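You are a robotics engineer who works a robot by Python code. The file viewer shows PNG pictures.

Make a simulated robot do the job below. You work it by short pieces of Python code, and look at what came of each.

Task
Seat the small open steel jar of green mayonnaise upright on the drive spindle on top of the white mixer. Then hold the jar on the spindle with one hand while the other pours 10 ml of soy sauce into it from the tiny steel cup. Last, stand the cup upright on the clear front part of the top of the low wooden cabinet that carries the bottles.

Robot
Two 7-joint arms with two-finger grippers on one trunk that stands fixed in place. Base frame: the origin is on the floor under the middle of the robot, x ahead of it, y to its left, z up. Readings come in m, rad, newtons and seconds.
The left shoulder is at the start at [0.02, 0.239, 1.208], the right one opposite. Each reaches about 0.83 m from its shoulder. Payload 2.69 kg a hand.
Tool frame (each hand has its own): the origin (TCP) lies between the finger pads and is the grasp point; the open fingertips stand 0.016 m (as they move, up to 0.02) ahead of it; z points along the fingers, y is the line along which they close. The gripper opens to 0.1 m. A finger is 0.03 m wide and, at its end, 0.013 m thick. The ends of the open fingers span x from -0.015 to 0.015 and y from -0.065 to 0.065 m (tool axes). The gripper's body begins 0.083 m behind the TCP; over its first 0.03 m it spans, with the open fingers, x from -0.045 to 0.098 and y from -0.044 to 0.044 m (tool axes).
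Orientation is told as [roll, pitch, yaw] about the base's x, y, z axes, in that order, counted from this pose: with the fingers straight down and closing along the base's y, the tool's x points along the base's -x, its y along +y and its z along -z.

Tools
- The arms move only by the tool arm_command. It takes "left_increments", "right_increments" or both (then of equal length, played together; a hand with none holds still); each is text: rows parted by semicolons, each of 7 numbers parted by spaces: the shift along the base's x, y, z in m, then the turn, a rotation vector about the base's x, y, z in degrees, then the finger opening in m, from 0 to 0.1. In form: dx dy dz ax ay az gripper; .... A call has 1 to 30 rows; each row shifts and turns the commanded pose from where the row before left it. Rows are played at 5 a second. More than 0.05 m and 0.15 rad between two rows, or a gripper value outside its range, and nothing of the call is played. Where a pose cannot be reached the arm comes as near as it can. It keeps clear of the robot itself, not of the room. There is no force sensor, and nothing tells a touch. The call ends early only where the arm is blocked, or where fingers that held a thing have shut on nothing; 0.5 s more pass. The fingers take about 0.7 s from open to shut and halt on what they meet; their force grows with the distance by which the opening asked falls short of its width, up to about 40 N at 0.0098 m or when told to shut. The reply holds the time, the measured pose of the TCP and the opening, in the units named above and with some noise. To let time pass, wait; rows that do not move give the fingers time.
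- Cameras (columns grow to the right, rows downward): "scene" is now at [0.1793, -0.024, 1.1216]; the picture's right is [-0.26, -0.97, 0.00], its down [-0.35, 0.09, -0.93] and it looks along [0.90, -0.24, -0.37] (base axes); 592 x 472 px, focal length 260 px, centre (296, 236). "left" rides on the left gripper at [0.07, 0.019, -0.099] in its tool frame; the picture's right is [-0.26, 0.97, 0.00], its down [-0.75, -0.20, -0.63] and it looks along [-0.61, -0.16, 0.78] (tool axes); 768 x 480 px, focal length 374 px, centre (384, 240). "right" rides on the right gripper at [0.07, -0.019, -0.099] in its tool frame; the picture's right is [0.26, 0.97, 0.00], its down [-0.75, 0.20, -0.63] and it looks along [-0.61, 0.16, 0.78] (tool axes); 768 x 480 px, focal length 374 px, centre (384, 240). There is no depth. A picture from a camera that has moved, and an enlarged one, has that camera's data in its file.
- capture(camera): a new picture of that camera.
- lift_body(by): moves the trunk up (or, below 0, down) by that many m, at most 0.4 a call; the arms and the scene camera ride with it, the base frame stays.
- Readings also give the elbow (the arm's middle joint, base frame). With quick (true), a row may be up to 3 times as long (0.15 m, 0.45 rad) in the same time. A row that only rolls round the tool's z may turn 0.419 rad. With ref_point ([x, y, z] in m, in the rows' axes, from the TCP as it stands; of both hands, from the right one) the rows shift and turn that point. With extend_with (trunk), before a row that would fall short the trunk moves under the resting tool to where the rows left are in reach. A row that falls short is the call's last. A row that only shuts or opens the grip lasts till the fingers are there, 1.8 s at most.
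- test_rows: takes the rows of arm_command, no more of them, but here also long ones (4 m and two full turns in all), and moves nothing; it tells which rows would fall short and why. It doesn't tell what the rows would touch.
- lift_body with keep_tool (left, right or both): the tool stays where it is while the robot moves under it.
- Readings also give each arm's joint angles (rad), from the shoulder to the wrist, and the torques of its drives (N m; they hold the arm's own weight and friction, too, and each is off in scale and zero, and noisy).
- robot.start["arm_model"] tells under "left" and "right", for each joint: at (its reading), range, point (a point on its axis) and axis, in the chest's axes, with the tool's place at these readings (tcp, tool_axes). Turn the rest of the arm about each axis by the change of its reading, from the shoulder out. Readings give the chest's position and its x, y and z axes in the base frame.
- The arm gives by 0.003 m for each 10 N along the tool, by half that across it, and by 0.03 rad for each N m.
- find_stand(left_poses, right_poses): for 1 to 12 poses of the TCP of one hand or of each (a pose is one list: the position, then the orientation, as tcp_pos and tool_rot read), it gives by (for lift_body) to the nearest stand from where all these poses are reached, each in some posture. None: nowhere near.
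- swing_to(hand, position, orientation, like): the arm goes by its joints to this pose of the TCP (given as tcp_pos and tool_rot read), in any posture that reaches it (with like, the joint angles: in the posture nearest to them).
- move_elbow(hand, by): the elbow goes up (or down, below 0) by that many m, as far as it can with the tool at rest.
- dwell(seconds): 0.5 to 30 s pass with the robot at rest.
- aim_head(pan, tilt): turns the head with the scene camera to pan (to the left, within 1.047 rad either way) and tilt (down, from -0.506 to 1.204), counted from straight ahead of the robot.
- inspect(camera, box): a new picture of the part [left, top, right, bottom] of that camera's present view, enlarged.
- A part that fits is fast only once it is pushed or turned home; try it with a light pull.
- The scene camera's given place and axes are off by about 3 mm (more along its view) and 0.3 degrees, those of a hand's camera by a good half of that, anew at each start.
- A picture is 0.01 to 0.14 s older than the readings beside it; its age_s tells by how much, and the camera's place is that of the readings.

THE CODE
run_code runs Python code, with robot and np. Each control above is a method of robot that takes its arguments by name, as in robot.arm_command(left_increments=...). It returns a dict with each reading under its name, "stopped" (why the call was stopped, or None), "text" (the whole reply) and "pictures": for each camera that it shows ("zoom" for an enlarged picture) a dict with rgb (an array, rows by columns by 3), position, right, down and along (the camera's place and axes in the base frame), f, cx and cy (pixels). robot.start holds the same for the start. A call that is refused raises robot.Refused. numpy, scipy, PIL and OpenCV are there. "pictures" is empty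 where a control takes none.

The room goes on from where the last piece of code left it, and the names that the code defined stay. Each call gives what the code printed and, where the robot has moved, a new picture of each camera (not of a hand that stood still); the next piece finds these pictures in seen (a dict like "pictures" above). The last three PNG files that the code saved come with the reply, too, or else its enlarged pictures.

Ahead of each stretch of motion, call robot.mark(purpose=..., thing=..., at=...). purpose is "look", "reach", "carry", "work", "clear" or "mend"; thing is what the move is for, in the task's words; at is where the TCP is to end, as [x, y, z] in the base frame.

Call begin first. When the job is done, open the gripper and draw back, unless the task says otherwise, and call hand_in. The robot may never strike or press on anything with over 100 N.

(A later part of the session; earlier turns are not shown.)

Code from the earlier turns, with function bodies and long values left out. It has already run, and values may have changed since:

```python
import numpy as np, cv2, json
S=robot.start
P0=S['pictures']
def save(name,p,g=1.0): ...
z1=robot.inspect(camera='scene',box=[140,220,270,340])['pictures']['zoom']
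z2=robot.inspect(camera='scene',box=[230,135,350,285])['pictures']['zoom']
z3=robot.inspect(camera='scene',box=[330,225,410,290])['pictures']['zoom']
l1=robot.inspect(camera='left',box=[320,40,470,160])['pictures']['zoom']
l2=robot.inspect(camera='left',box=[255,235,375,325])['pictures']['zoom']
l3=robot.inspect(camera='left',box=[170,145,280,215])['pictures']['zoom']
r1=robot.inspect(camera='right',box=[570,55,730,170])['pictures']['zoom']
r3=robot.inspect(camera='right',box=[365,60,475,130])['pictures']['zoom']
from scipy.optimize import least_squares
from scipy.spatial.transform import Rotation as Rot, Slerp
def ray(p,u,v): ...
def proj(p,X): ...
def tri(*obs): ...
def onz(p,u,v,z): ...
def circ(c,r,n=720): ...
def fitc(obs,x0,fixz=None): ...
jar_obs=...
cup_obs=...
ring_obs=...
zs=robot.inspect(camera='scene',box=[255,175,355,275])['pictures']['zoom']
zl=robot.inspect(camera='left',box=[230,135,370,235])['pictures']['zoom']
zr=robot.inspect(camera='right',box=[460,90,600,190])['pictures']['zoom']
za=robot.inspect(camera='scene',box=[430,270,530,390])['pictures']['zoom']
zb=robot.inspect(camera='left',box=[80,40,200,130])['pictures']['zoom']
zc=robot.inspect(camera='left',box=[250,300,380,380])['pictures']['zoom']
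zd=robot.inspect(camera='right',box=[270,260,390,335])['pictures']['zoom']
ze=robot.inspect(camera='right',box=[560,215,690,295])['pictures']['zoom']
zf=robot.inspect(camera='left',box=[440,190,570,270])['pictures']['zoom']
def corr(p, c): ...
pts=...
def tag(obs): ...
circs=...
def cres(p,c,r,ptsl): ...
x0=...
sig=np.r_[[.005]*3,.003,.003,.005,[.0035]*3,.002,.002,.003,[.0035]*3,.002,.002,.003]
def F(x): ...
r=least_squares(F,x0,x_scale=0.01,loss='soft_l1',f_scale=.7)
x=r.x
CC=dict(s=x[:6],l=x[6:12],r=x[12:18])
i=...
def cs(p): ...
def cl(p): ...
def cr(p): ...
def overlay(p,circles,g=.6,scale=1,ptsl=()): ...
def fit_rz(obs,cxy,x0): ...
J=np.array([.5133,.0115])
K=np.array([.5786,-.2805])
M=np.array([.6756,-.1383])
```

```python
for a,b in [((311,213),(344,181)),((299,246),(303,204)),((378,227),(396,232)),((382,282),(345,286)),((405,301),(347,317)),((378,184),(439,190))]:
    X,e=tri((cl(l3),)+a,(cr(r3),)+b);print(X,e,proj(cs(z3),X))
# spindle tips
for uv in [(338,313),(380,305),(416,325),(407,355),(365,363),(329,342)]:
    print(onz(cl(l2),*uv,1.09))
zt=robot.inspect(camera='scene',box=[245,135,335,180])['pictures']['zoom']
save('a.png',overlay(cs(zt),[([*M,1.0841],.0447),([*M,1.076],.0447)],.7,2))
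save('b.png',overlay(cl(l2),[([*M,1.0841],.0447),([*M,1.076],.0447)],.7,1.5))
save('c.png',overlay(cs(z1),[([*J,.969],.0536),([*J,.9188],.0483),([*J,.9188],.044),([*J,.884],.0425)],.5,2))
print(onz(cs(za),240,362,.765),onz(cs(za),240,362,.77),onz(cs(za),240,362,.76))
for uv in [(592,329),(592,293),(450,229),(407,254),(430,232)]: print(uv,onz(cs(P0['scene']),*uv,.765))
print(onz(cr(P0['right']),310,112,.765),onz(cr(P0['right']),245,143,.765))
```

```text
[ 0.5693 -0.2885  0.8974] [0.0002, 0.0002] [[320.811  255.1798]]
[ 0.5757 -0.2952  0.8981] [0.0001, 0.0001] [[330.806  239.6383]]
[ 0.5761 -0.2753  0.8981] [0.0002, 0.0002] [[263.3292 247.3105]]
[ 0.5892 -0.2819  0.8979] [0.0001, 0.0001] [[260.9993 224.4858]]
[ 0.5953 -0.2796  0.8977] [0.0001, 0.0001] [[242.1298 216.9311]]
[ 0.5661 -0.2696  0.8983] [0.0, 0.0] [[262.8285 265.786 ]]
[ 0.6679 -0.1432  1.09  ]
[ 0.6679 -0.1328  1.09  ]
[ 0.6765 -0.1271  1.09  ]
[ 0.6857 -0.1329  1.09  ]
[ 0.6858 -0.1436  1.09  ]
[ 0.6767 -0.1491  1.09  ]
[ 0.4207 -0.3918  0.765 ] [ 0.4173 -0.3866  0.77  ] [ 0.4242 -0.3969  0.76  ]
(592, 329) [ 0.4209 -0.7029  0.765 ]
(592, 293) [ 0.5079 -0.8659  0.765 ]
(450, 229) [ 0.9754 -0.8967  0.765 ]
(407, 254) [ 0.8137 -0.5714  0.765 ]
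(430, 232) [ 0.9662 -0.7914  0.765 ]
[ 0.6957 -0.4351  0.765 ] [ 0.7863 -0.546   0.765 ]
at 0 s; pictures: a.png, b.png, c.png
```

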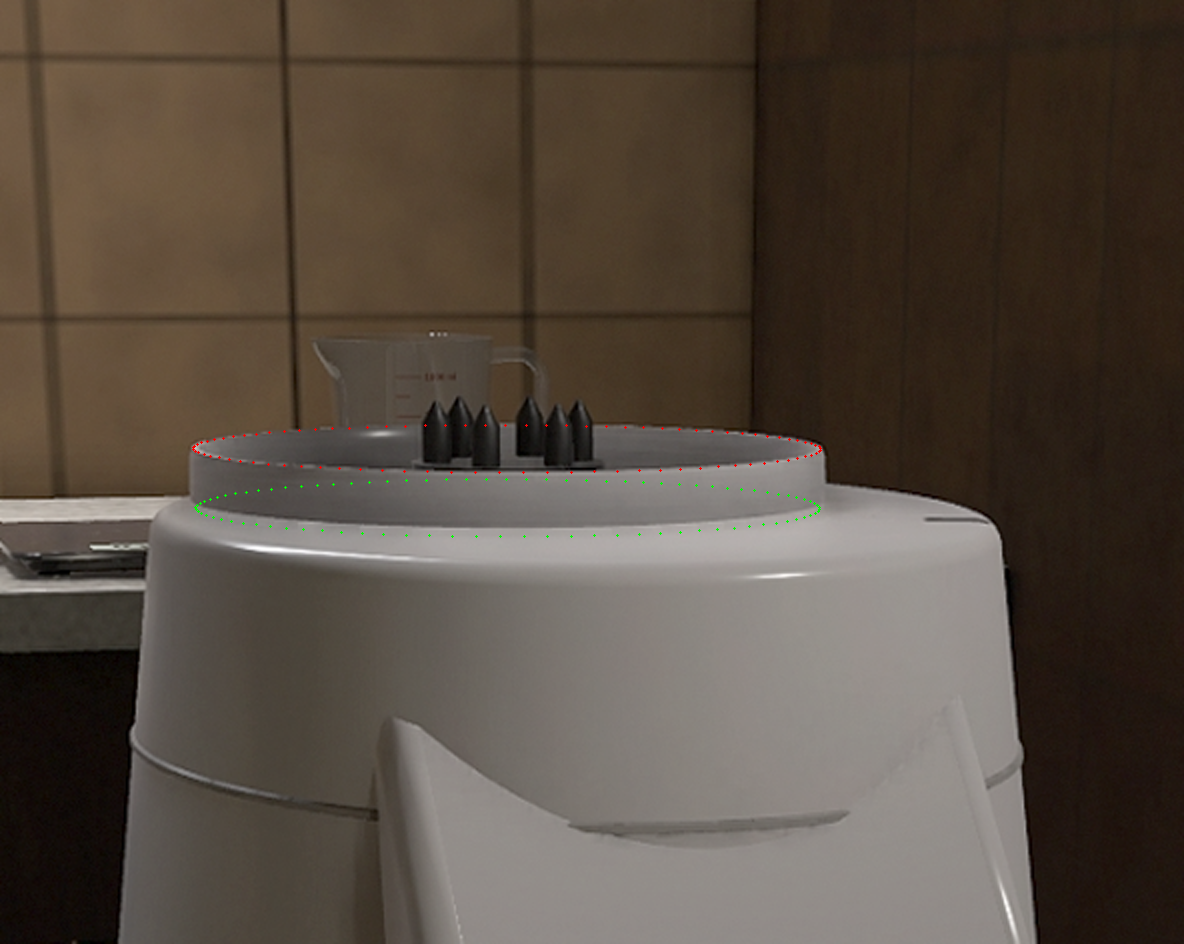

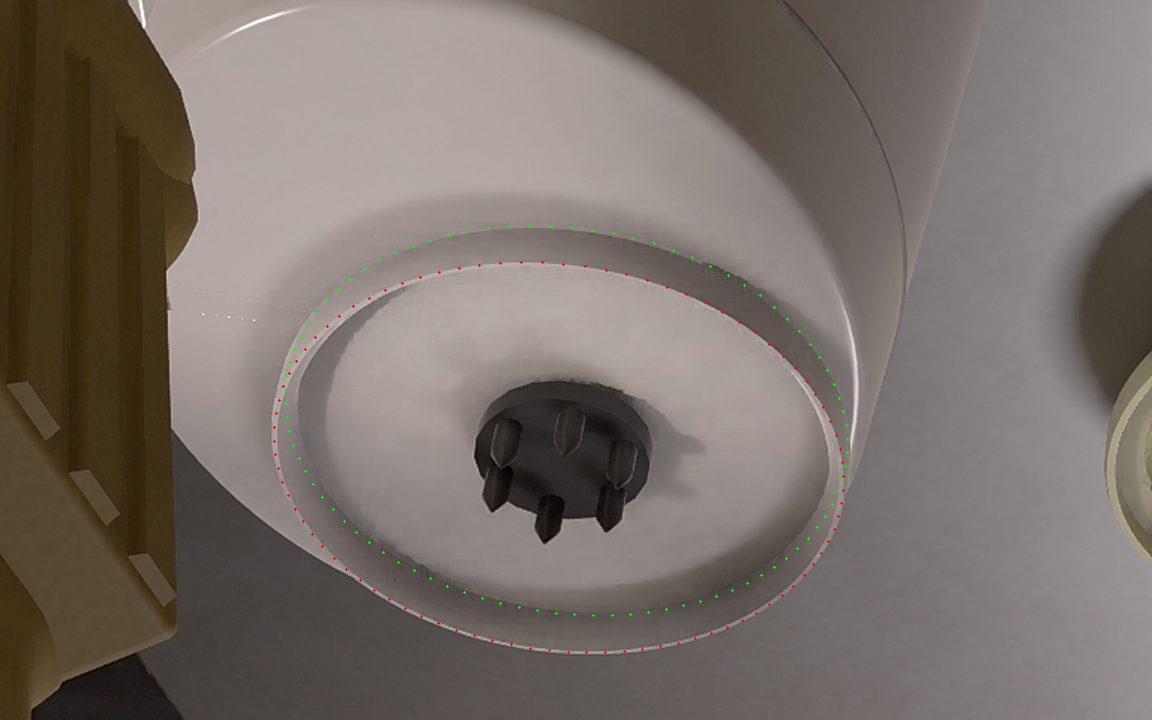

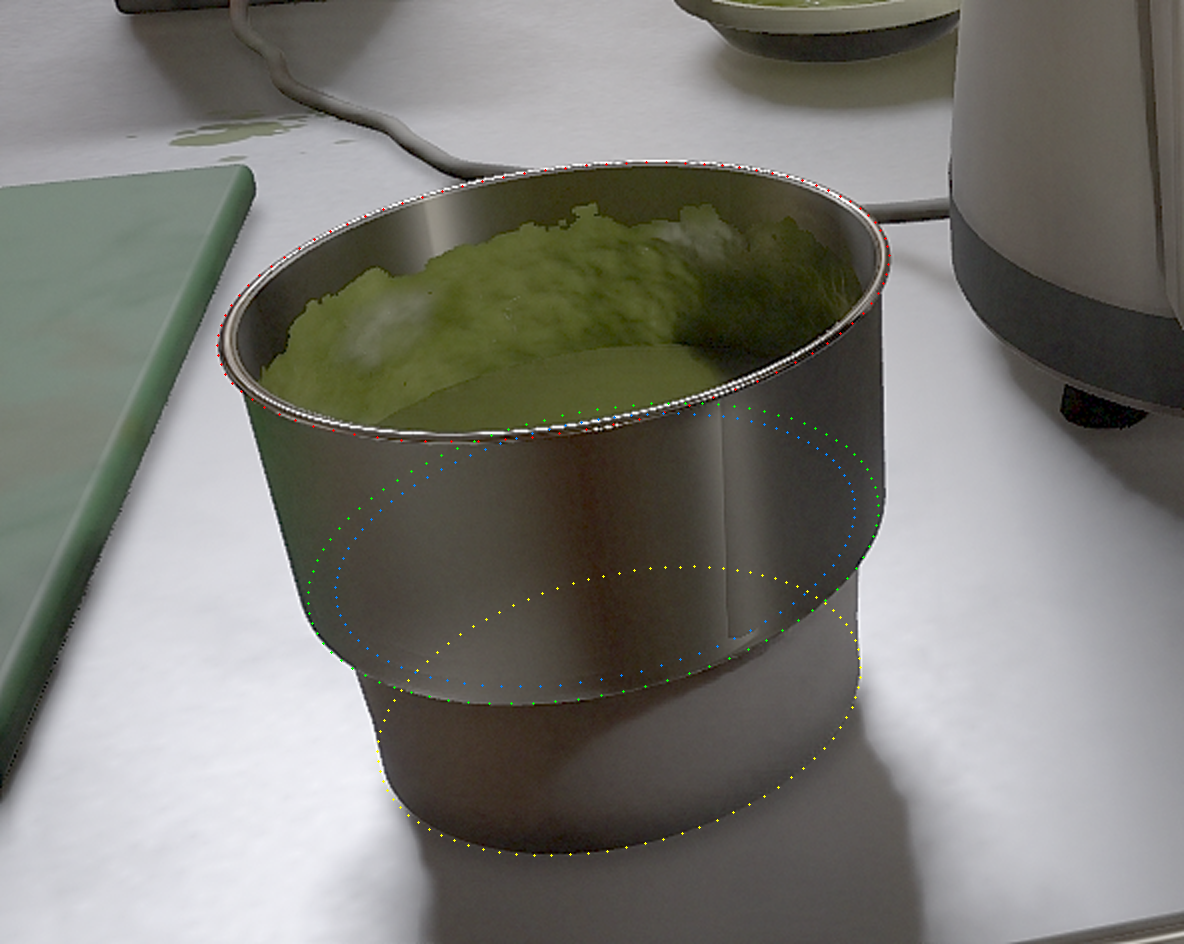

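```python
R0=np.diag([-1.,1,-1])
def Rt(theta,yaw,roll=0):  # theta: fingers swung forward from straight down; yaw about z; roll about heading
    return (Rot.from_euler('z',yaw,degrees=True)*Rot.from_euler('x',roll,degrees=True)*Rot.from_euler('y',-theta,degrees=True)).as_matrix()@R0
def rpy(R):return Rot.from_matrix(R@R0.T).as_euler('xyz')
def Rof(r):return Rot.from_euler('xyz',r).as_matrix()@R0
def pinch(c,z,yaw,r=.05):
    a=np.radians(yaw+90);return np.array([c[0]+r*np.cos(a),c[1]+r*np.sin(a),z])
def row(p0,Ra,p1,Rb,g):
    return ' '.join('%.5f'%v for v in [*(np.array(p1)-p0),*Rot.from_matrix(Rb@Ra.T).as_rotvec(degrees=True),g])
pL=np.array(S['left_tcp_pos']);RL=Rof(S['left_tool_rot']);pR=np.array(S['right_tcp_pos']);RR=Rof(S['right_tool_rot'])
for yaw in (-10,-25,-40):
  for th in (35,45,55):
    R=Rt(th,yaw);a=pinch(J,1.02,yaw);b=pinch(J,.958,yaw);c=pinch(J,1.19,yaw);d=pinch(M,1.18,yaw);e=pinch(M,1.15,yaw)
    t=robot.test_rows(left_increments=';'.join([row(pL,RL,a,R,.04),row(a,R,b,R,.04),row(b,R,c,R,.04),row(c,R,d,R,.04),row(d,R,e,R,.04)]))
    print(yaw,th,t['text'][:400])
fr=robot.inspect(camera='right',box=[440,180,680,340])['pictures']['zoom']
fr2=robot.inspect(camera='right',box=[90,100,330,280])['pictures']['zoom']
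save('a.png',fr,.7);save('b.png',fr2,.7)
```

```text
-10 35 left hand would fall short: row 4, 5 (row 4: joint 2 at its end (1 is at the shoulder); short by 0.022 m and 0.0 rad; no clear posture reaches the last pose from here; it does with the tool turned by [-0.087, -0.524, 0.0] rad about the base axes; with extend_with the robot looks for a place from which the rows are in reach)
-10 45 every row is in reach
-10 55 every row is in reach
-25 35 left hand would fall short: row 4, 5 (row 4: the arm is stretched; short by 0.031 m and 0.0 rad; no clear posture reaches the last pose from here; with extend_with the robot looks for a place from which the rows are in reach)
-25 45 every row is in reach
-25 55 every row is in reach
-40 35 left hand would fall short: row 4, 5 (row 4: the arm is stretched; short by 0.05 m and 0.0 rad; no clear posture reaches the last pose from here; with extend_with the robot looks for a place from which the rows are in reach)
-40 45 left hand would fall short: row 4, 5 (row 4: the arm is stretched; short by 0.016 m and 0.0 rad; no clear posture reaches the last pose from here; it does with the tool turned by [-0.332, -0.401, 0.0] rad about the base axes; with extend_with the robot looks for a place from which the rows are in reach)
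-40 55 every row is in reach
at 0 s; pictures: scene, a.png, b.png
```

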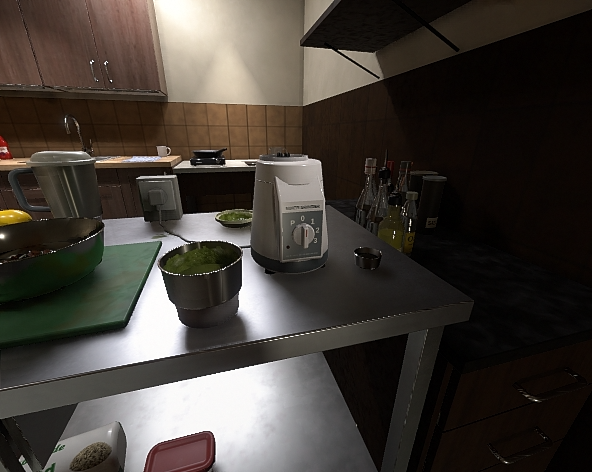

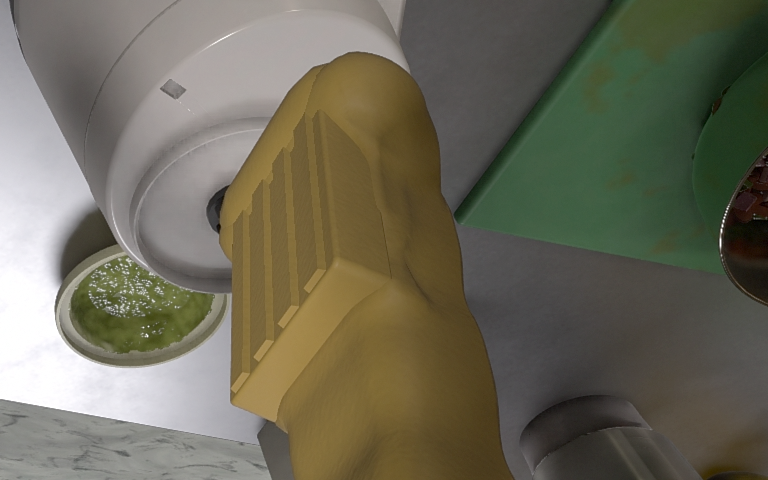

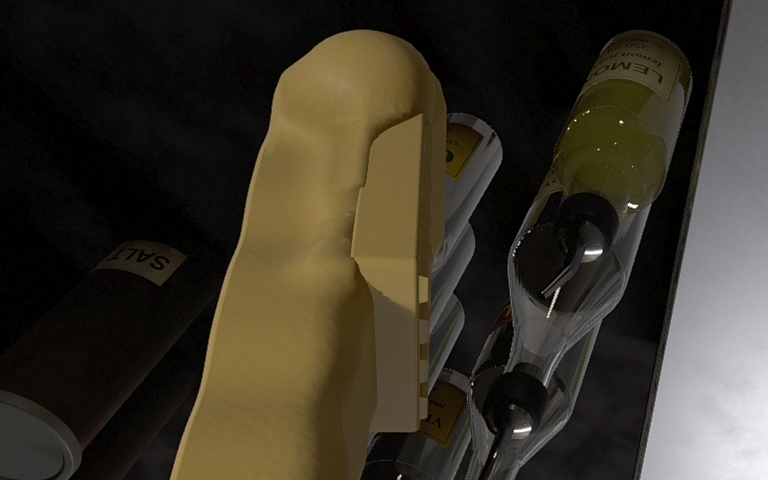

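```python
def toolplane(p,u,v,tp,tR,ax,val):
    o,d=ray(p,u,v);o=tR.T@(o-tp);d=tR.T@d;return o+d*(val-o[ax])/d[ax]
for uv in [(319,111),(330,260),(231,398),(233,225),(315,68),(220,240)]:
    print(uv,toolplane(fr,*uv,pR,RR,1,.05))
for uv in [(422,114),(419,258),(354,258),(365,30),(276,85),(240,240),(175,475),(373,400)]:
    print(uv,toolplane(fr2,*uv,pR,RR,0,.012))
for uv in [(120,322),(35,455),(195,370),(244,405),(170,432)]:
    print(uv,toolplane(P0['right'],*uv,pR,RR,0,.012))
AM=S['arm_model'];CP=np.array(S['chest position']);CA=np.array(S['chest axes']).T
def fk(h,q,CP=CP):
    m=AM[h];T=np.eye(4);P=[]
    for i in range(7):
        a=np.array(m['axis'][i]);a/=np.linalg.norm(a);p=np.array(m['point'][i])
        P.append(T[:3,:3]@p+T[:3,3])
        Ri=Rot.from_rotvec(a*(q[i]-m['at'][i])).as_matrix();Ti=np.eye(4);Ti[:3,:3]=Ri;Ti[:3,3]=p-Ri@p;T=T@Ti
    return CP+CA@(T[:3,:3]@m['tcp']+T[:3,3]),CA@T[:3,:3]@np.array(m['tool_axes']).T,CP+np.array(P)@CA.T
def ik(h,p,R,q0,CP=CP):
    rg=np.array(AM[h]['range']);q0=np.clip(q0,rg[:,0]+1e-3,rg[:,1]-1e-3)
    def f(q):
        a,B,_=fk(h,q,CP);return np.r_[(a-p)*10,Rot.from_matrix(B@R.T).as_rotvec()*3,(q-q0)*.02]
    r=least_squares(f,q0,bounds=(rg[:,0],rg[:,1]));return r.x,np.linalg.norm(r.fun[:3])/10
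print(fk('left',S['left_joint angles'])[:2],pL)
for yaw in (10,25,40):
  for th in (10,20):
    R=Rt(th,yaw);a=np.r_[K,.98];b=np.r_[K,.905];c=np.r_[K,1.2];d=np.array([.675,-.15,1.205]);R2=Rt(th+15,yaw);R3=Rt(th+50,yaw)
    e=np.array([.52,-.55,1.0]);f_=np.array([.52,-.55,.79]);R4=Rt(th,0)
    t=robot.test_rows(right_increments=';'.join([row(pR,RR,a,R,.04),row(a,R,b,R,.04),row(b,R,c,R,.04),row(c,R,d,R2,.04),row(d,R2,d,R3,.04),row(d,R3,d,R,.04),row(d,R,e,R4,.04),row(e,R4,f_,R4,.04)]))
    print(yaw,th,t['text'][:400])
```

```text
(319, 111) [0.0134 0.05   0.0055]
(330, 260) [ 0.0055  0.05   -0.0107]
(231, 398) [-0.0171  0.05   -0.0109]
(233, 225) [-0.0062  0.05    0.0077]
(315, 68) [0.0157 0.05   0.0108]
(220, 240) [-0.0094  0.05    0.0083]
(422, 114) [ 0.012  -0.0527  0.0081]
(419, 258) [ 0.012  -0.0444 -0.0184]
(354, 258) [ 0.012  -0.0494 -0.0205]
(365, 30) [ 0.012  -0.065   0.0253]
(276, 85) [ 0.012  -0.0676  0.0069]
(240, 240) [ 0.012  -0.0587 -0.0213]
(175, 475) [ 0.012  -0.0508 -0.0484]
(373, 400) [ 0.012  -0.0416 -0.0378]
(120, 322) [ 0.012  -0.0479 -0.0578]
(35, 455) [ 0.012  -0.0473 -0.078 ]
(195, 370) [ 0.012  -0.0338 -0.0643]
(244, 405) [ 0.012  -0.0251 -0.0687]
(170, 432) [ 0.012  -0.0336 -0.0737]
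(array([0.4082, 0.0194, 1.3183]), array([[-0.9999, -0.0011,  0.0152],
       [-0.0011,  1.    ,  0.003 ],
       [-0.0152,  0.0028, -0.9999]])) [0.4307 0.0199 1.3102]
10 10 right hand would fall short: row 6, 7 (row 6: the arm is stretched; short by 0.003 m and 0.14 rad; another posture of the arm reaches the last pose; with extend_with the robot looks for a place from which the rows are in reach)
10 20 every row is in reach
25 10 right hand would fall short: row 6, 7 (row 6: the arm is stretched; short by 0.002 m and 0.157 rad; another posture of the arm reaches the last pose; with extend_with the robot looks for a place from which the rows are in reach)
25 20 every row is in reach
40 10 right hand would fall short: row 6, 7 (row 6: the arm is stretched; short by 0.001 m and 0.209 rad; another posture of the arm reaches the last pose; with extend_with the robot looks for a place from which the rows are in reach)
40 20 every row is in reach
at 0 s; pictures: scene
```

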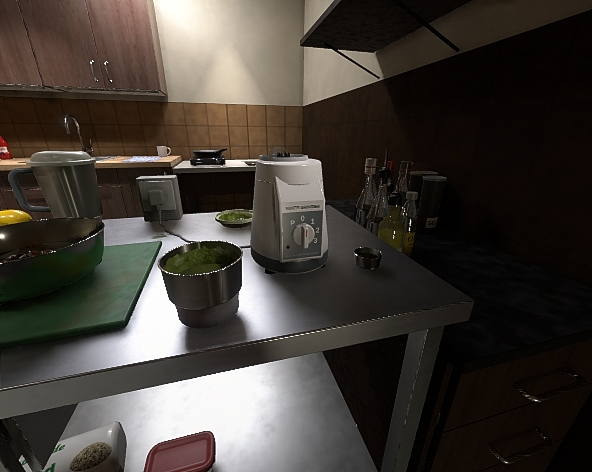

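```python
def intool(p,tp,tR):
    q=dict(p);q['position']=tR.T@(p['position']-tp)
    for k in('right','down','along'):q[k]=tR.T@p[k]
    return q
def mir(p):
    q=dict(p)
    for k in('position','right','down','along'):q[k]=p[k]*np.array([1,-1,1])
    return q
A=intool(fr,pR,RR);B=mir(intool(fr2,pR,RR))
print(A['position'])
for a,b in [((319,111),(422,114)),((333,258),(419,258)),((231,401),(419,430)),((390,277),(354,258)),((360,52),(365,30))]:
    print(tri((A,)+a,(B,)+b))
fl=robot.inspect(camera='left',box=[100,330,340,480])['pictures']['zoom']
fl2=robot.inspect(camera='left',box=[480,330,720,480])['pictures']['zoom']
save('a.png',fl,.45);save('b.png',fl2,.45)
```

```text
[ 0.0705 -0.0189 -0.0969]
(array([0.0104, 0.0535, 0.0108]), [0.0, 0.0])
(array([ 0.0109,  0.0448, -0.0172]), [0.0002, 0.0002])
(array([-0.0104,  0.0445, -0.0181]), [0.0001, 0.0001])
(array([ 0.0113,  0.0498, -0.0194]), [0.0002, 0.0002])
(array([0.0099, 0.0667, 0.0298]), [0.0, 0.0])
at 0 s; pictures: a.png, b.png
```

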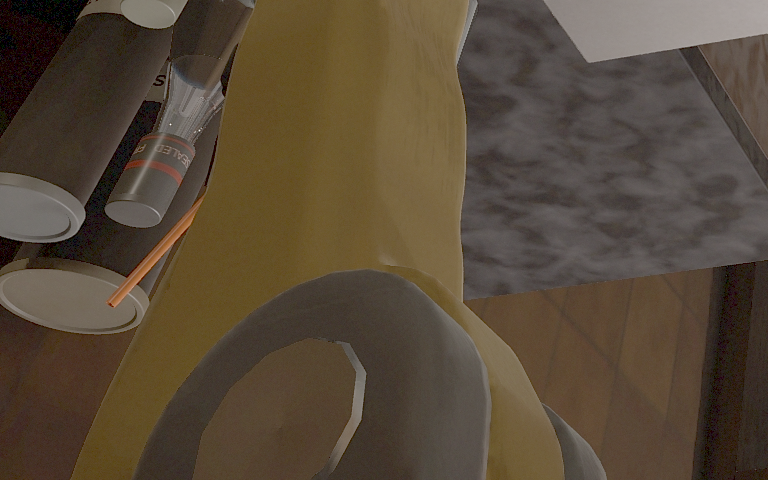

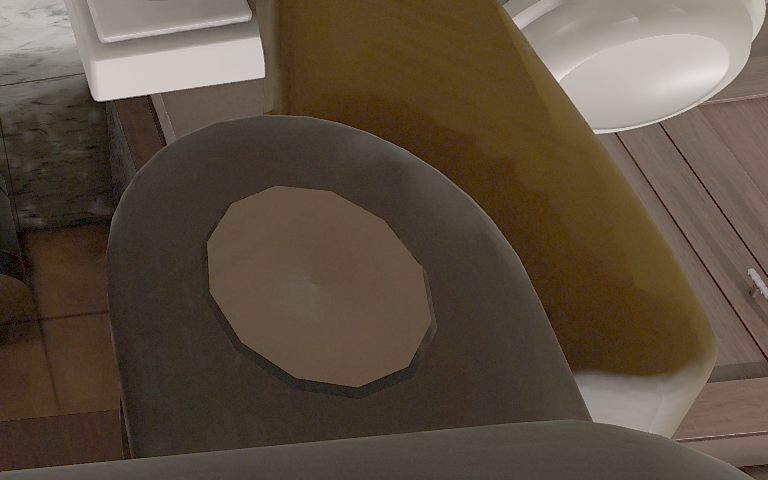

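```python
AL=intool(fl2,pL,RL);BL=mir(intool(fl,pL,RL))
print('pivot',tri((AL,315,287),(BL,277,432)))
def silh(p,u,v,c):
    o,d=ray(p,u,v);t=np.dot(np.array(c)-o[:2],d[:2])/np.dot(d[:2],d[:2]);X=o+t*d
    return round(float(np.linalg.norm(X[:2]-c)),4),round(float(X[2]),4)
for uv in [(123,199),(137,253),(150,300),(442,150),(442.5,200),(442.5,248),(179,337),(190,378),(429,285),(430,335)]:print(uv,silh(cs(z1),*uv,J))
def Rtr(theta,yaw,spin):return Rt(theta,yaw)@Rot.from_euler('z',spin,degrees=True).as_matrix()
def body(c,z,yaw,back=.011):
    a=np.radians(yaw);return np.array([c[0]-back*np.cos(a),c[1]-back*np.sin(a),z])
def chain(p,R,L,g):
    out=[]
    for p1,R1 in L: out.append(row(p,R,p1,R1,g));p,R=np.array(p1),R1
    return ';'.join(out)
OFF=np.array([.0225,0,-.008])
for spin in (0,180,-180):
  for yaw,yaw2 in ((-15,-45),(-45,-45),(-60,-50)):
    pre=body(J,.95,yaw,.09)
    L=[(pL+(pre-pL)*s,Rtr(90*s,yaw*s,spin*s)) for s in np.linspace(0,1,9)[1:]]
    R=L[-1][1];R2=Rtr(90,yaw2,spin)
    L+=[(body(J,.94,yaw),R),(body(J,1.16,yaw),R),(body(M,1.17,yaw2),R2),(body(M,1.132,yaw2),R2)]
    t=robot.test_rows(left_increments=chain(pL,RL,L,.1))
    print(spin,yaw,t['text'][:300])
    q=np.array(S['left_joint angles'])
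    for i,(p,R) in enumerate(L):
        q,e=ik('left',p-OFF,R,q)
        if i in(7,8,11):print('   ',q.round(2),round(e,4),fk('left',q)[2][3])
```

```text
pivot (array([ 0.0096,  0.032 , -0.074 ]), [0.0, 0.0])
(123, 199) (0.051, 0.9606)
(137, 253) (0.0502, 0.9402)
(150, 300) (0.0493, 0.9216)
(442, 150) (0.0522, 0.9601)
(442.5, 200) (0.051, 0.94)
(442.5, 248) (0.0496, 0.92)
(179, 337) (0.0429, 0.9039)
(190, 378) (0.042, 0.8862)
(429, 285) (0.0436, 0.9044)
(430, 335) (0.0424, 0.8821)
0 -15 left hand would fall short: row 8, 9, 10, 11, 12 (row 8: the arm would meet the robot's body; short by 0.047 m and 0.209 rad; another posture of the arm reaches the last pose; with extend_with the robot looks for a place from which the rows are in reach)
    [ 1.79 -0.4   0.35  2.17 -2.86 -2.    2.99] 0.0055 [0.3124 0.103  1.244 ]
    [ 1.81 -0.4   0.32  1.92 -2.86 -1.72  2.97] 0.0068 [0.3118 0.1039 1.2516]
    [ 1.14  0.11  2.04  1.27 -2.86 -0.31  0.72] 0.0 [0.32   0.2467 1.0858]
0 -45 every row is in reach
    [ 1.79 -0.17 -0.05  2.09 -0.66  1.86 -0.11] 0.0 [0.3371 0.1851 1.2499]
    [ 1.79 -0.23  0.05  1.86 -0.55  1.64 -0.04] 0.0 [0.3332 0.1642 1.247 ]
    [ 2.09 -0.37  0.23  1.27 -0.48  0.84  0.31] 0.0 [0.2935 0.1149 1.331 ]
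0 -60 every row is in reach
    [ 1.81  0.21  0.07  1.9  -1.22  1.49 -0.13] 0.0 [0.3345 0.3019 1.2548]
    [ 1.75  0.08  0.2   1.73 -1.09  1.37 -0.07] 0.0 [0.3422 0.2592 1.2379]
    [ 2.02 -0.22  0.4   1.22 -0.73  0.77  0.27] 0.0 [0.3134 0.1569 1.3195]
180 -15 left hand would fall short: row 8, 9, 10, 11, 12 (row 8: the arm would meet the robot's body; short by 0.046 m and 0.436 rad; another posture of the arm reaches the last pose; with extend_with the robot looks for a place from which the rows are in reach)
    [ 1.79 -0.4   0.35  2.17 -2.86 -2.   -0.15] 0.0055 [0.3124 0.103  1.244 ]
    [ 1.81 -0.4   0.32  1.92 -2.86 -1.72 -0.17] 0.0068 [0.3118 0.1039 1.2516]
    [ 1.14  0.11  2.04  1.27 -2.86 -0.31 -2.42] 0.0 [0.32   0.2467 1.0858]
180 -45 every row is in reach
    [ 1.76 -0.4  -0.23  2.08 -0.46  2.   -3.  ] 0.0035 [0.3199 0.1185 1.2364]
    [ 1.78 -0.4  -0.11  1.86 -0.41  1.73 -3.  ] 0.0019 [0.318  0.1152 1.2422]
    [ 2.1  -0.4   0.19  1.27 -0.46  0.86 -2.79] 0.0 [0.2899 0.1073 1.331 ]
180 -60 every row is in reach
    [ 1.73 -0.33 -0.38  1.9  -0.77  1.98 -2.95] 0.0 [0.3291 0.143  1.2299]
    [ 1.74 -0.4  -0.27  1.73 -0.67  1.77 -2.88] 0.0 [0.3208 0.1195 1.2297]
    [ 2.07 -0.4   0.13  1.22 -0.6   0.9  -2.66] 0.0 [0.2936 0.1089 1.3245]
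-180 -15 left hand would fall short: row 5, 6, 7, 8, 9, 10, 11 (row 5: joint 5, 7 at its end (1 is at the shoulder); short by 0.007 m and 0.07 rad; another posture of the arm reaches the last pose; with extend_with the robot looks for a place from which the rows are in reach)
    [ 1.6  -0.03  0.52  2.16 -0.2   2.01  2.53] 0.0001 [0.3429 0.2135 1.1923]
    [ 1.63 -0.03  0.54  1.91 -0.18  1.74  2.57] 0.0 [0.3433 0.2148 1.2009]
    [ 1.81  0.05  0.93  1.27 -0.63  0.54  2.73] 0.0 [0.3384 0.2301 1.2691]
-180 -45 every row is in reach
    [ 1.74  0.31  0.28  2.09 -0.96  1.48  2.68] 0.0 [0.3305 0.3283 1.2326]
    [ 1.69  0.19  0.4   1.86 -0.84  1.35  2.75] 0.0 [0.3403 0.2869 1.2207]
    [ 1.94 -0.07  0.69  1.27 -0.61  0.65  2.99] 0.0 [0.3277 0.1972 1.3018]
-180 -60 every row is in reach
    [ 1.71  0.58  0.43  1.9  -1.46  1.08  2.92] 0.0 [0.2976 0.4054 1.2191]
    [ 1.62  0.4   0.55  1.73 -1.33  1.03  2.93] 0.0 [0.3242 0.35   1.1991]
    [ 1.82  0.05  0.89  1.22 -0.88  0.51  3.  ] 0.0 [0.3381 0.2306 1.2704]
at 0 s; pictures: scene
```

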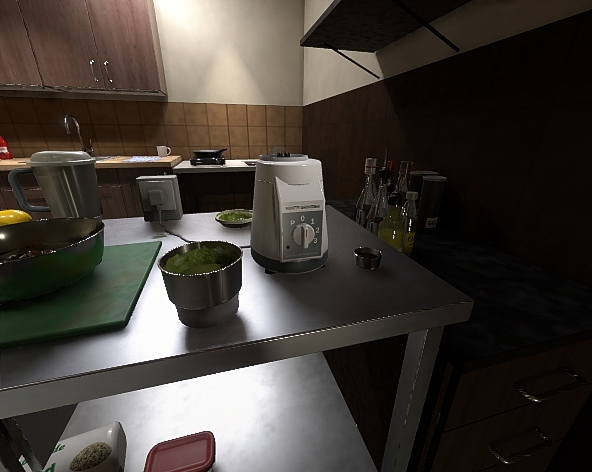

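```python
cmd={'left':[pL.copy(),R0.copy(),.1],'right':[pR.copy(),R0.copy(),.1]}
def rows_of(h,L):
    p,R,g=cmd[h];out=[]
    for p1,R1,g1 in L: out.append(row(p,R,p1,R1,g1));p,R=np.array(p1),R1
    return ';'.join(out)
def maxstep(h,L):
    a=np.array([[float(v) for v in r.split()] for r in rows_of(h,L).split(';')])
    return len(a),np.linalg.norm(a[:,:3],axis=1).max().round(4),np.radians(np.linalg.norm(a[:,3:6],axis=1).max()).round(3)
def kw(left,right):
    k={}
    if left is not None:k['left_increments']=rows_of('left',left)
    if right is not None:k['right_increments']=rows_of('right',right)
    return k
def test(left=None,right=None):
    for h,L in(('left',left),('right',right)):
        if L is not None:print(h,maxstep(h,L))
    print(robot.test_rows(**kw(left,right))['text'])
def go(left=None,right=None):
    global last
    last=robot.arm_command(**kw(left,right))
    for h,L in(('left',left),('right',right)):
        if L is not None:
            cmd[h]=[np.array(L[-1][0]),L[-1][1],L[-1][2]]
            print(h,'err',np.array(last[h+'_tcp_pos'])-cmd[h][0],Rot.from_matrix(Rof(last[h+'_tool_rot'])@cmd[h][1].T).as_rotvec(degrees=True).round(2))
    print(last['text']);return last
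def ease(n,a=.2):
    t=(np.arange(n)+.5)/n;v=np.minimum(1,np.minimum(t,1-t)/a);return np.cumsum(v)/v.sum()
def bez(P,s):
    P=[np.array(p,float) for p in P]
    while len(P)>1:P=[a*(1-s)+b*s for a,b in zip(P[:-1],P[1:])]
    return P[0]
YL=-38;TH=86
pre=body(J,.945,YL,.075)
Rg=Rtr(TH,YL,-180)
rv=Rot.from_matrix(Rg@R0.T).as_rotvec();print(np.degrees(np.linalg.norm(rv)),rv)
L1=[(bez([pL,[.44,.06,1.25],[.43,.08,1.0],pre],s),Rot.from_rotvec(rv*s).as_matrix()@R0,.1) for s in ease(24,.15)]
test(left=L1)
box=np.array([[x,y,z] for x in(-.045,.098) for y in(-.044,.044) for z in(-.083,-.113)]+[[x,y,.018] for x in(-.015,.015) for y in(-.065,.065)])
q=np.array(S['left_joint angles'])
for p,R,g in L1:
    W=p+box@R.T;q,e=ik('left',p-OFF,R,q)
    dj=np.hypot(np.maximum(np.linalg.norm(W[:,:2]-J,axis=1)-.054,0),np.maximum(W[:,2]-.969,0))
    print(p,W[:,2].min().round(3),dj.min().round(3),q.round(2))
print('board near corner',onz(cl(P0['left']),470,53,.895))
```

```text
152.4504982182528 [-1.7666  0.6083  1.8944]
left (24, np.float64(0.0227), np.float64(0.13))
every row is in reach
[0.4309 0.0207 1.3089] 1.29 0.324 [ 2.79 -0.15  0.52  1.21 -0.03 -1.55  0.55]
[0.4314 0.0231 1.3049] 1.284 0.318 [ 2.79 -0.13  0.51  1.24 -0.01 -1.53  0.58]
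[0.4322 0.027  1.2971] 1.272 0.308 [ 2.79 -0.1   0.5   1.29  0.03 -1.48  0.62]
[0.4331 0.0322 1.2843] 1.254 0.291 [ 2.8  -0.05  0.48  1.37  0.08 -1.39  0.66]
[0.4339 0.0373 1.2691] 1.233 0.272 [ 2.8   0.    0.46  1.46  0.14 -1.3   0.7 ]
[0.4345 0.042  1.252 ] 1.211 0.253 [ 2.79  0.05  0.44  1.55  0.19 -1.2   0.73]
[0.4349 0.0463 1.2333] 1.189 0.232 [ 2.79  0.11  0.42  1.65  0.25 -1.09  0.74]
[0.4353 0.0503 1.2133] 1.165 0.211 [ 2.77  0.16  0.41  1.74  0.3  -0.97  0.75]
[0.4357 0.0539 1.1923] 1.142 0.19 [ 2.74  0.23  0.4   1.83  0.36 -0.85  0.74]
[0.436  0.0571 1.1705] 1.118 0.169 [ 2.7   0.3   0.4   1.92  0.42 -0.72  0.72]
[0.4364 0.0599 1.1482] 1.095 0.149 [ 2.64  0.39  0.41  1.99  0.48 -0.59  0.68]
[0.4369 0.0622 1.1257] 1.072 0.13 [ 2.56  0.49  0.45  2.06  0.53 -0.45  0.63]
[0.4374 0.0641 1.1031] 1.05 0.113 [ 2.44  0.62  0.52  2.12  0.58 -0.31  0.57]
[0.4381 0.0655 1.0809] 1.029 0.097 [ 2.27  0.76  0.64  2.17  0.6  -0.16  0.5 ]
[0.439  0.0665 1.0593] 1.009 0.084 [ 2.03  0.9   0.83  2.2   0.58 -0.02  0.46]
[0.4401 0.0669 1.0386] 0.992 0.073 [1.7  1.   1.11 2.22 0.47 0.1  0.49]
[0.4415 0.0669 1.0189] 0.975 0.058 [1.35 1.04 1.4  2.23 0.31 0.18 0.58]
[0.4431 0.0663 1.0006] 0.961 0.04 [1.03 1.03 1.66 2.22 0.12 0.24 0.69]
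[0.4451 0.0652 0.984 ] 0.947 0.029 [ 0.75  0.98  1.87  2.21 -0.04  0.29  0.8 ]
[0.4475 0.0635 0.9694] 0.93 0.029 [ 0.53  0.9   2.04  2.19 -0.18  0.32  0.88]
[0.4501 0.0613 0.9572] 0.917 0.028 [ 0.36  0.81  2.17  2.17 -0.29  0.35  0.94]
[0.4523 0.0594 0.9499] 0.91 0.03 [ 0.26  0.74  2.25  2.15 -0.36  0.37  0.97]
[0.4537 0.0581 0.9461] 0.907 0.031 [ 0.21  0.69  2.29  2.14 -0.4   0.38  0.99]
[0.4542 0.0577 0.945 ] 0.906 0.032 [ 0.19  0.67  2.31  2.13 -0.42  0.38  1.  ]
board near corner [0.497  0.1151 0.895 ]
at 0 s; pictures: scene
```

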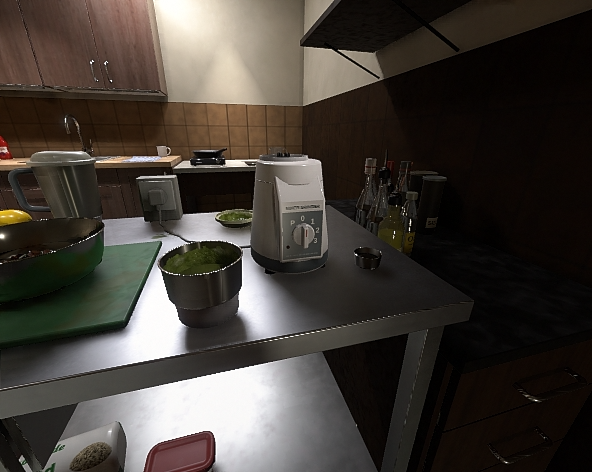

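```python
for y2 in(-38,-50):
  for ex in(0,12,-12):
    R2=Rtr(TH,y2,180+ex)
    test(left=L1+[(body(J,.938,YL,.014),Rg,.1),(body(J,1.16,YL,.014),Rg,.1),(body(M,1.17,y2,.014),R2,.1),(body(M,1.13,y2,.014),R2,.1),(body(M,1.15,y2,.15),R2,.1)])
```

```text
left (29, np.float64(0.222), np.float64(0.13))
every row is in reach
left (29, np.float64(0.222), np.float64(0.209))
every row is in reach
left (29, np.float64(0.222), np.float64(0.209))
every row is in reach
left (29, np.float64(0.222), np.float64(0.209))
every row is in reach
left (29, np.float64(0.222), np.float64(0.306))
every row is in reach
left (29, np.float64(0.222), np.float64(0.285))
every row is in reach
at 0 s; pictures: scene
```

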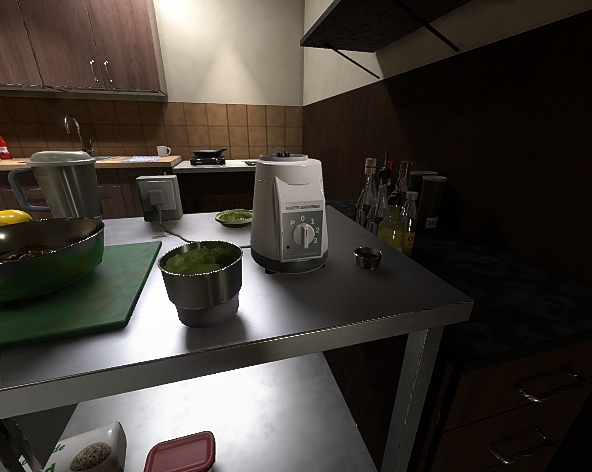

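```python
robot.mark(purpose='reach',thing='small open steel jar of green mayonnaise',at=body(J,.938,YL,.014).tolist())
go(left=L1)
```

```text
left err [-0.0031  0.0006  0.0006] [0.32 0.18 0.2 ]
time_s: 6.4
left_tcp_pos: [0.4511, 0.0583, 0.9456]
left_tool_rot: [-0.032, 1.495, 2.45]
left_opening: 0.1
left_joint angles: [0.134, 0.613, 2.395, 2.121, -0.264, 0.342, 0.78]
left_joint torques: [5.86, 3.08, 4.24, 6.82, -0.31, -0.86, -0.08]
left_elbow: [0.0783, 0.4097, 0.9374]
right_tcp_pos: [0.4925, -0.3549, 1.3358]
right_tool_rot: [0.002, 0.003, 0.001]
right_opening: 0.0998
right_joint angles: [2.702, 0.164, -0.129, 0.984, -0.089, -1.684, -0.199]
right_joint torques: [14.85, -3.11, 0.73, -5.71, -0.08, -0.14, -0.01]
right_elbow: [0.1853, -0.2954, 1.4826]
left joints allow a turn about the tool's z of: [6.109, -2.793]
trunk travel left (down, up): [-0.434, 0.256]
chest position: [0.0212, -0.0004, 1.2078]
chest axes: [[0.9999, 0.0, -0.0172], [0.0, 1.0, 0.0], [0.0172, 0.0, 0.9999]]
head pan, tilt: [-0.26, 0.358]
at 6 s; pictures: scene, left
```

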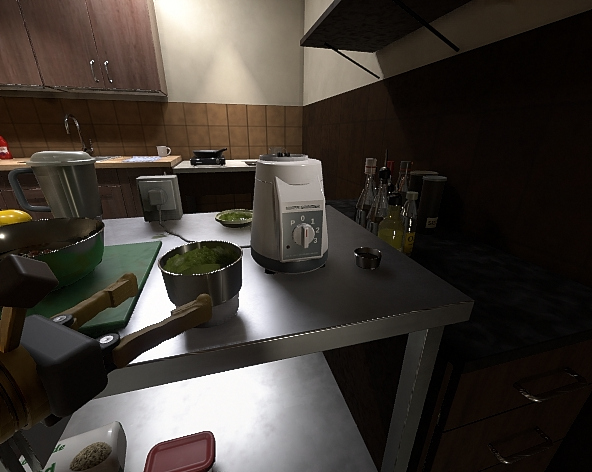

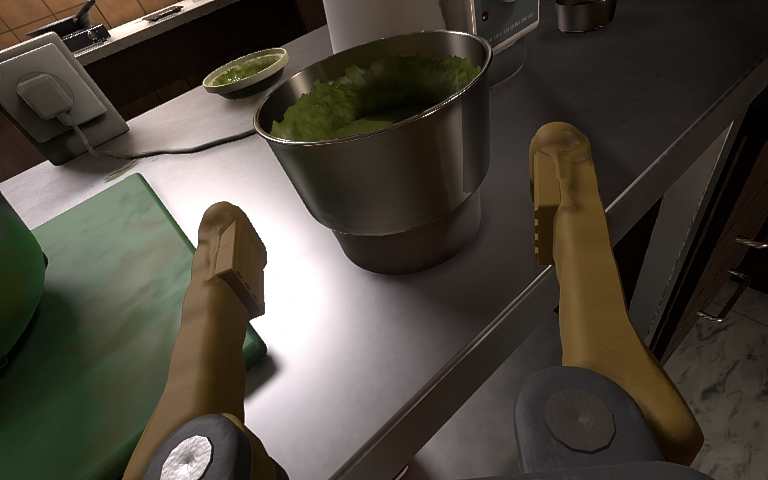

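```python
def pose(h,r=None):
    r=r or last;return np.array(r[h+'_tcp_pos']),Rof(r[h+'_tool_rot'])
P1=dict(seen);st1=last
a1=robot.inspect(camera='left',box=[180,15,620,290])['pictures']['zoom']
a2=robot.inspect(camera='left',box=[140,190,360,330])['pictures']['zoom']
a3=robot.inspect(camera='scene',box=[70,225,260,375])['pictures']['zoom']
tp,tR=pose('left')
padpts=np.array([[x,s*y,z] for s in(1,-1) for x,y,z in[(.0105,.0535,.0108),(.0105,.0447,-.0177),(-.0105,.0447,-.0177),(-.0105,.0535,.0108)]])
W=tp+padpts@tR.T
jc=lambda c,z0:[([*c,z0+.085],.0536),([*c,z0+.0348],.0483),([*c,z0],.0425)]
save('a.png',overlay(cl(a1),jc(J,.884),.6,1.5,W));save('b.png',overlay(cl(a2),[],.6,1,W));save('c.png',overlay(cs(a3),jc(J,.884),.55,1.6,W))
print(intool(P1['left'],tp,tR)['position'],intool(P0['left'],pL,RL)['position'])
```

```text
[ 0.0711  0.0195 -0.0964] [ 0.0689  0.019  -0.0996]
at 6 s; pictures: a.png, b.png, c.png
```

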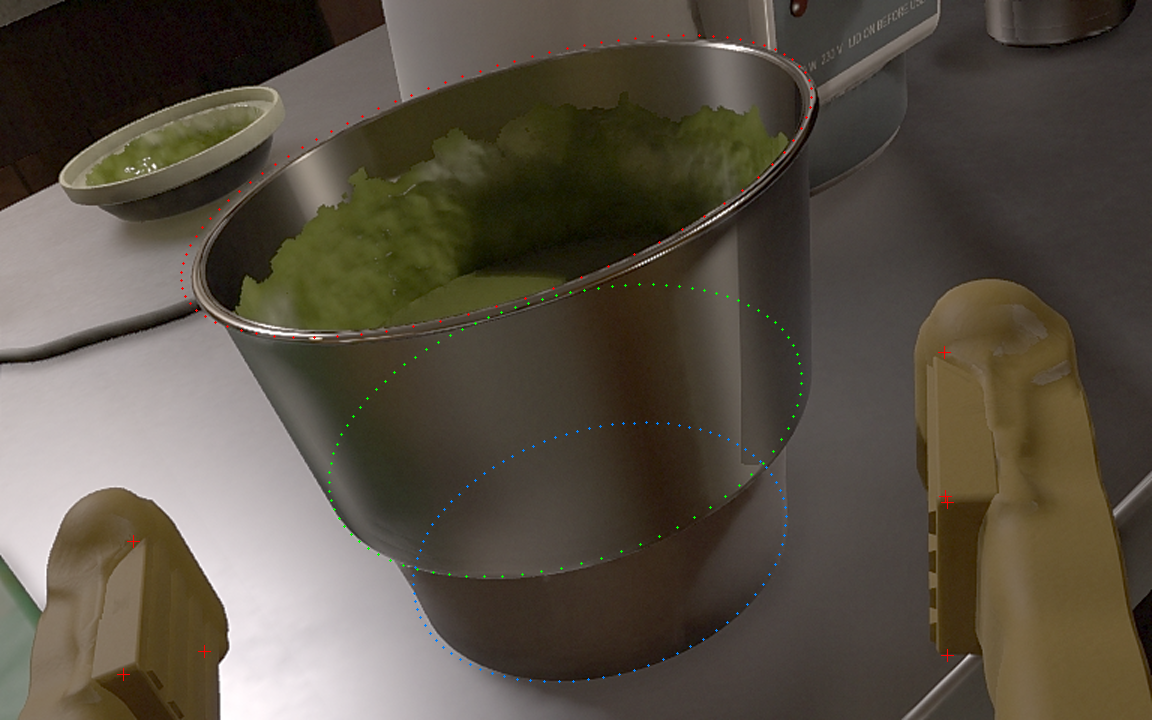

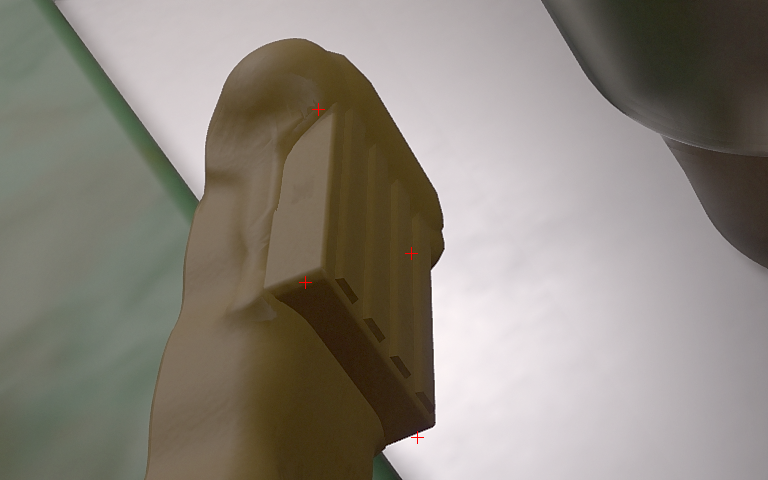

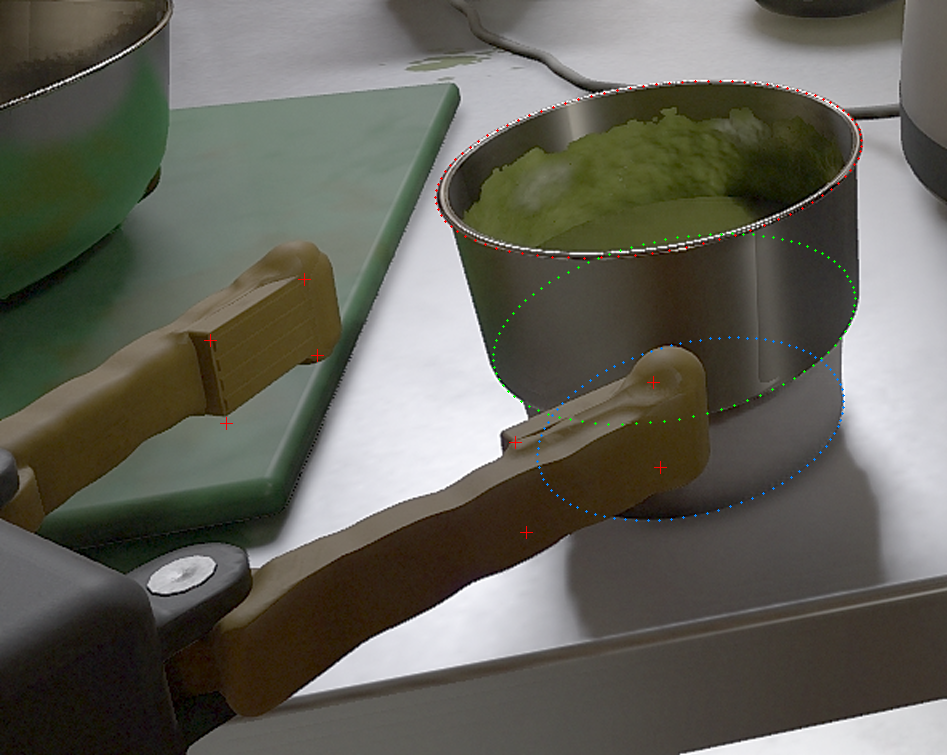

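```python
sc=lambda L,s:[(u/s,v/s) for u,v in L]
rim=sc([(191,285),(230,327),(330,343),(450,328),(600,282),(720,222),(790,160),(818,100),(780,52),(680,39),(550,56),(400,108),(280,172),(215,230)],1.5)
bb=sc([(350,535),(410,569),(480,579),(580,567),(680,533),(760,477)],1.5)
bs=sc([(440,640),(500,674),(560,682),(650,665),(730,617),(775,563)],1.5)
def f(c):
    p=corr(cl(a1),c);P=corr(cl(P1['left']),c)
    return np.r_[cres(p,[*J,.969],.0536,rim),cres(p,[*J,.9188],.0483,bb),cres(p,[*J,.884],.0425,bs),(proj(p,[.5562,-.1172,.9493])[0]-[798/1.5,5/1.5])*.4,(proj(P,[.7831,.1248,.8941])[0]-[138,174])*.3,c/np.r_[[.004]*3,[.002]*3]*.5]
r=least_squares(f,np.zeros(6),x_scale=.01);c1=r.x;print(c1,r.fun.round(1))
A1=corr(cl(a1),c1);A2=corr(cl(a2),c1);A3=cs(a3)
tp,tR=cmd['left'][:2]
T=lambda X:tR.T@(np.array(X)-tp)
for n,o in dict(Lrear=((A2,324,268),(A3,214/1.6,335/1.6)),Lrearlow=((A2,433,426),(A3,224/1.6,416/1.6)),Ltip=((A2,333,105),(A3,305/1.6,275/1.6)),Rrear=((A1,938/1.5,502/1.5),(A3,502/1.6,434/1.6))).items():
    X,e=tri(*o);print(n,T(X),e)
print('jar',T([*J,.94]),'cam',T(A1['position']))
# tangent lines of the tip bulbs in the tool y-z plane
for n,(p,u,v) in dict(Rin=(A1,916/1.5,400/1.5),Lin=(A2,405,135),Lsc=(A3,337/1.6,295/1.6),Rsc=(A3,707/1.6,420/1.6)).items():
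    o,d=ray(p,u,v);o=T(o);d=tR.T@d;print(n,[(z,round(o[1]+d[1]*(z-o[2])/d[2],4)) for z in(.005,.01,.015,.02)])
```

```text
[-0.0009  0.0034 -0.0008 -0.0016 -0.0005 -0.0017] [-0.  -0.3  0.1  0.1  0.2  0.5  0.   0.5  1.   0.6  0.5 -0.2 -0.3 -0.4  1.   0.4  0.1 -0.1  0.4  0.6 -0.1 -0.2 -0.1 -0.4 -1.1 -0.8  0.1 -0.7 -0.2 -0.4 -0.1
  0.4 -0.1 -0.4 -0.1 -0.4]
Lrear [ 0.0122 -0.0431 -0.0198] [0.0001, 0.0001]
Lrearlow [-0.0069 -0.0417 -0.022 ] [0.0, 0.0]
Ltip [ 0.012  -0.0519  0.0079] [0.0001, 0.0001]
Rrear [ 0.0132  0.0444 -0.0217] [0.0, 0.0]
jar [ 0.0002 -0.      0.0752] cam [ 0.075   0.0201 -0.1008]
Rin [(0.005, np.float64(0.0501)), (0.01, np.float64(0.0515)), (0.015, np.float64(0.053)), (0.02, np.float64(0.0544))]
Lin [(0.005, np.float64(-0.0447)), (0.01, np.float64(-0.0477)), (0.015, np.float64(-0.0508)), (0.02, np.float64(-0.0538))]
Lsc [(0.005, np.float64(-0.0371)), (0.01, np.float64(-0.0446)), (0.015, np.float64(-0.0521)), (0.02, np.float64(-0.0596))]
Rsc [(0.005, np.float64(0.0715)), (0.01, np.float64(0.067)), (0.015, np.float64(0.0625)), (0.02, np.float64(0.0579))]
at 6 s; pictures: none, as the robot has not moved
```

```python
p0=cmd['left'][0];pg=body(J,.932,YL,.0145)-Rg[:,1]*.0005
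m=(p0+pg)/2;m[2]=.931
L=[(bez([p0,m,(m+pg*3)/4,pg],s),Rg,.1) for s in ease(9,.3)]+[(pg,Rg,.1),(pg,Rg,.085),(pg,Rg,.085)]
go(left=L)
```

```text
left err [-0.003  -0.001  -0.0006] [0.26 0.16 0.09]
time_s: 9.0
left_tcp_pos: [0.4992, 0.0198, 0.9314]
left_tool_rot: [-0.024, 1.496, 2.456]
left_opening: 0.0989
left_joint angles: [0.278, 0.471, 2.328, 1.915, -0.255, 0.321, 0.761]
left_joint torques: [9.14, 1.65, 3.7, 7.11, -0.06, -0.93, -0.03]
left_elbow: [0.1223, 0.367, 0.9274]
right_tcp_pos: [0.4931, -0.3545, 1.3359]
right_tool_rot: [0.002, 0.003, 0.001]
right_opening: 0.0998
right_joint angles: [2.7, 0.164, -0.127, 0.979, -0.089, -1.686, -0.199]
right_joint torques: [14.87, -3.02, 0.66, -5.74, -0.07, -0.12, -0.03]
right_elbow: [0.1853, -0.2954, 1.4826]
left joints allow a turn about the tool's z of: [6.109, -2.967]
trunk travel left (down, up): [-0.434, 0.256]
chest position: [0.0213, -0.0003, 1.2078]
chest axes: [[0.9999, 0.0, -0.0173], [0.0, 1.0, -0.0001], [0.0173, 0.0001, 0.9999]]
head pan, tilt: [-0.26, 0.358]
at 9 s; pictures: scene, left
```

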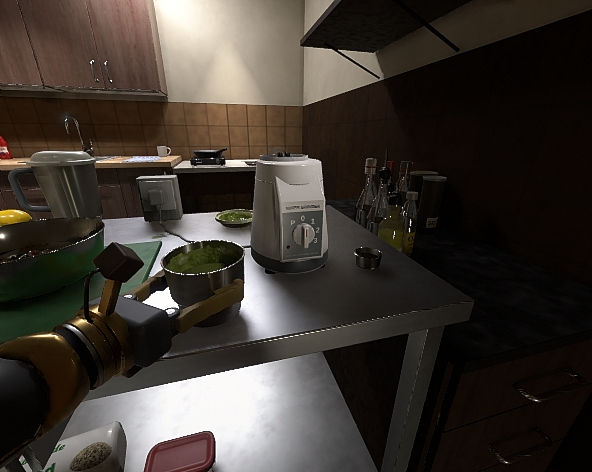

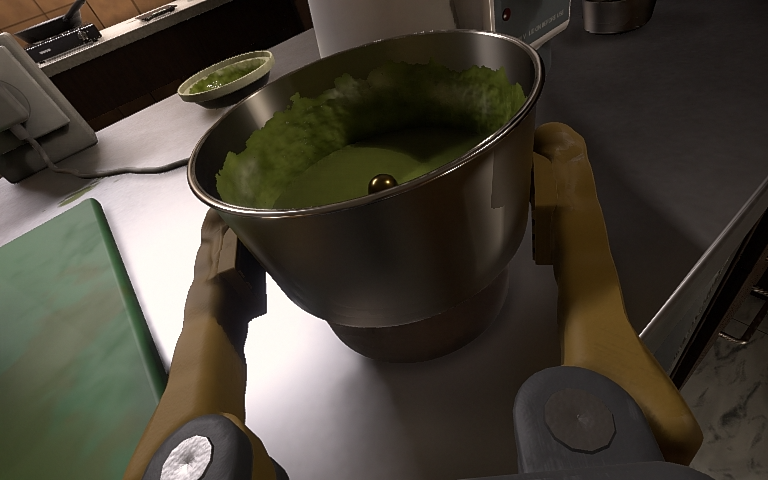

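```python
P2=dict(seen);st2=last
b1=robot.inspect(camera='scene',box=[120,220,270,345])['pictures']['zoom']
b2=robot.inspect(camera='right',box=[570,35,750,170])['pictures']['zoom']
save('a.png',overlay(cs(b1),jc(J,.884),.55,1.6));save('b.png',overlay(cr(b2),jc(J,.884),.6,1.3));save('c.png',overlay(corr(cl(P2['left']),c1),jc(J,.884),.6,1.5))
```

```text
at 9 s; pictures: a.png, b.png, c.png
```

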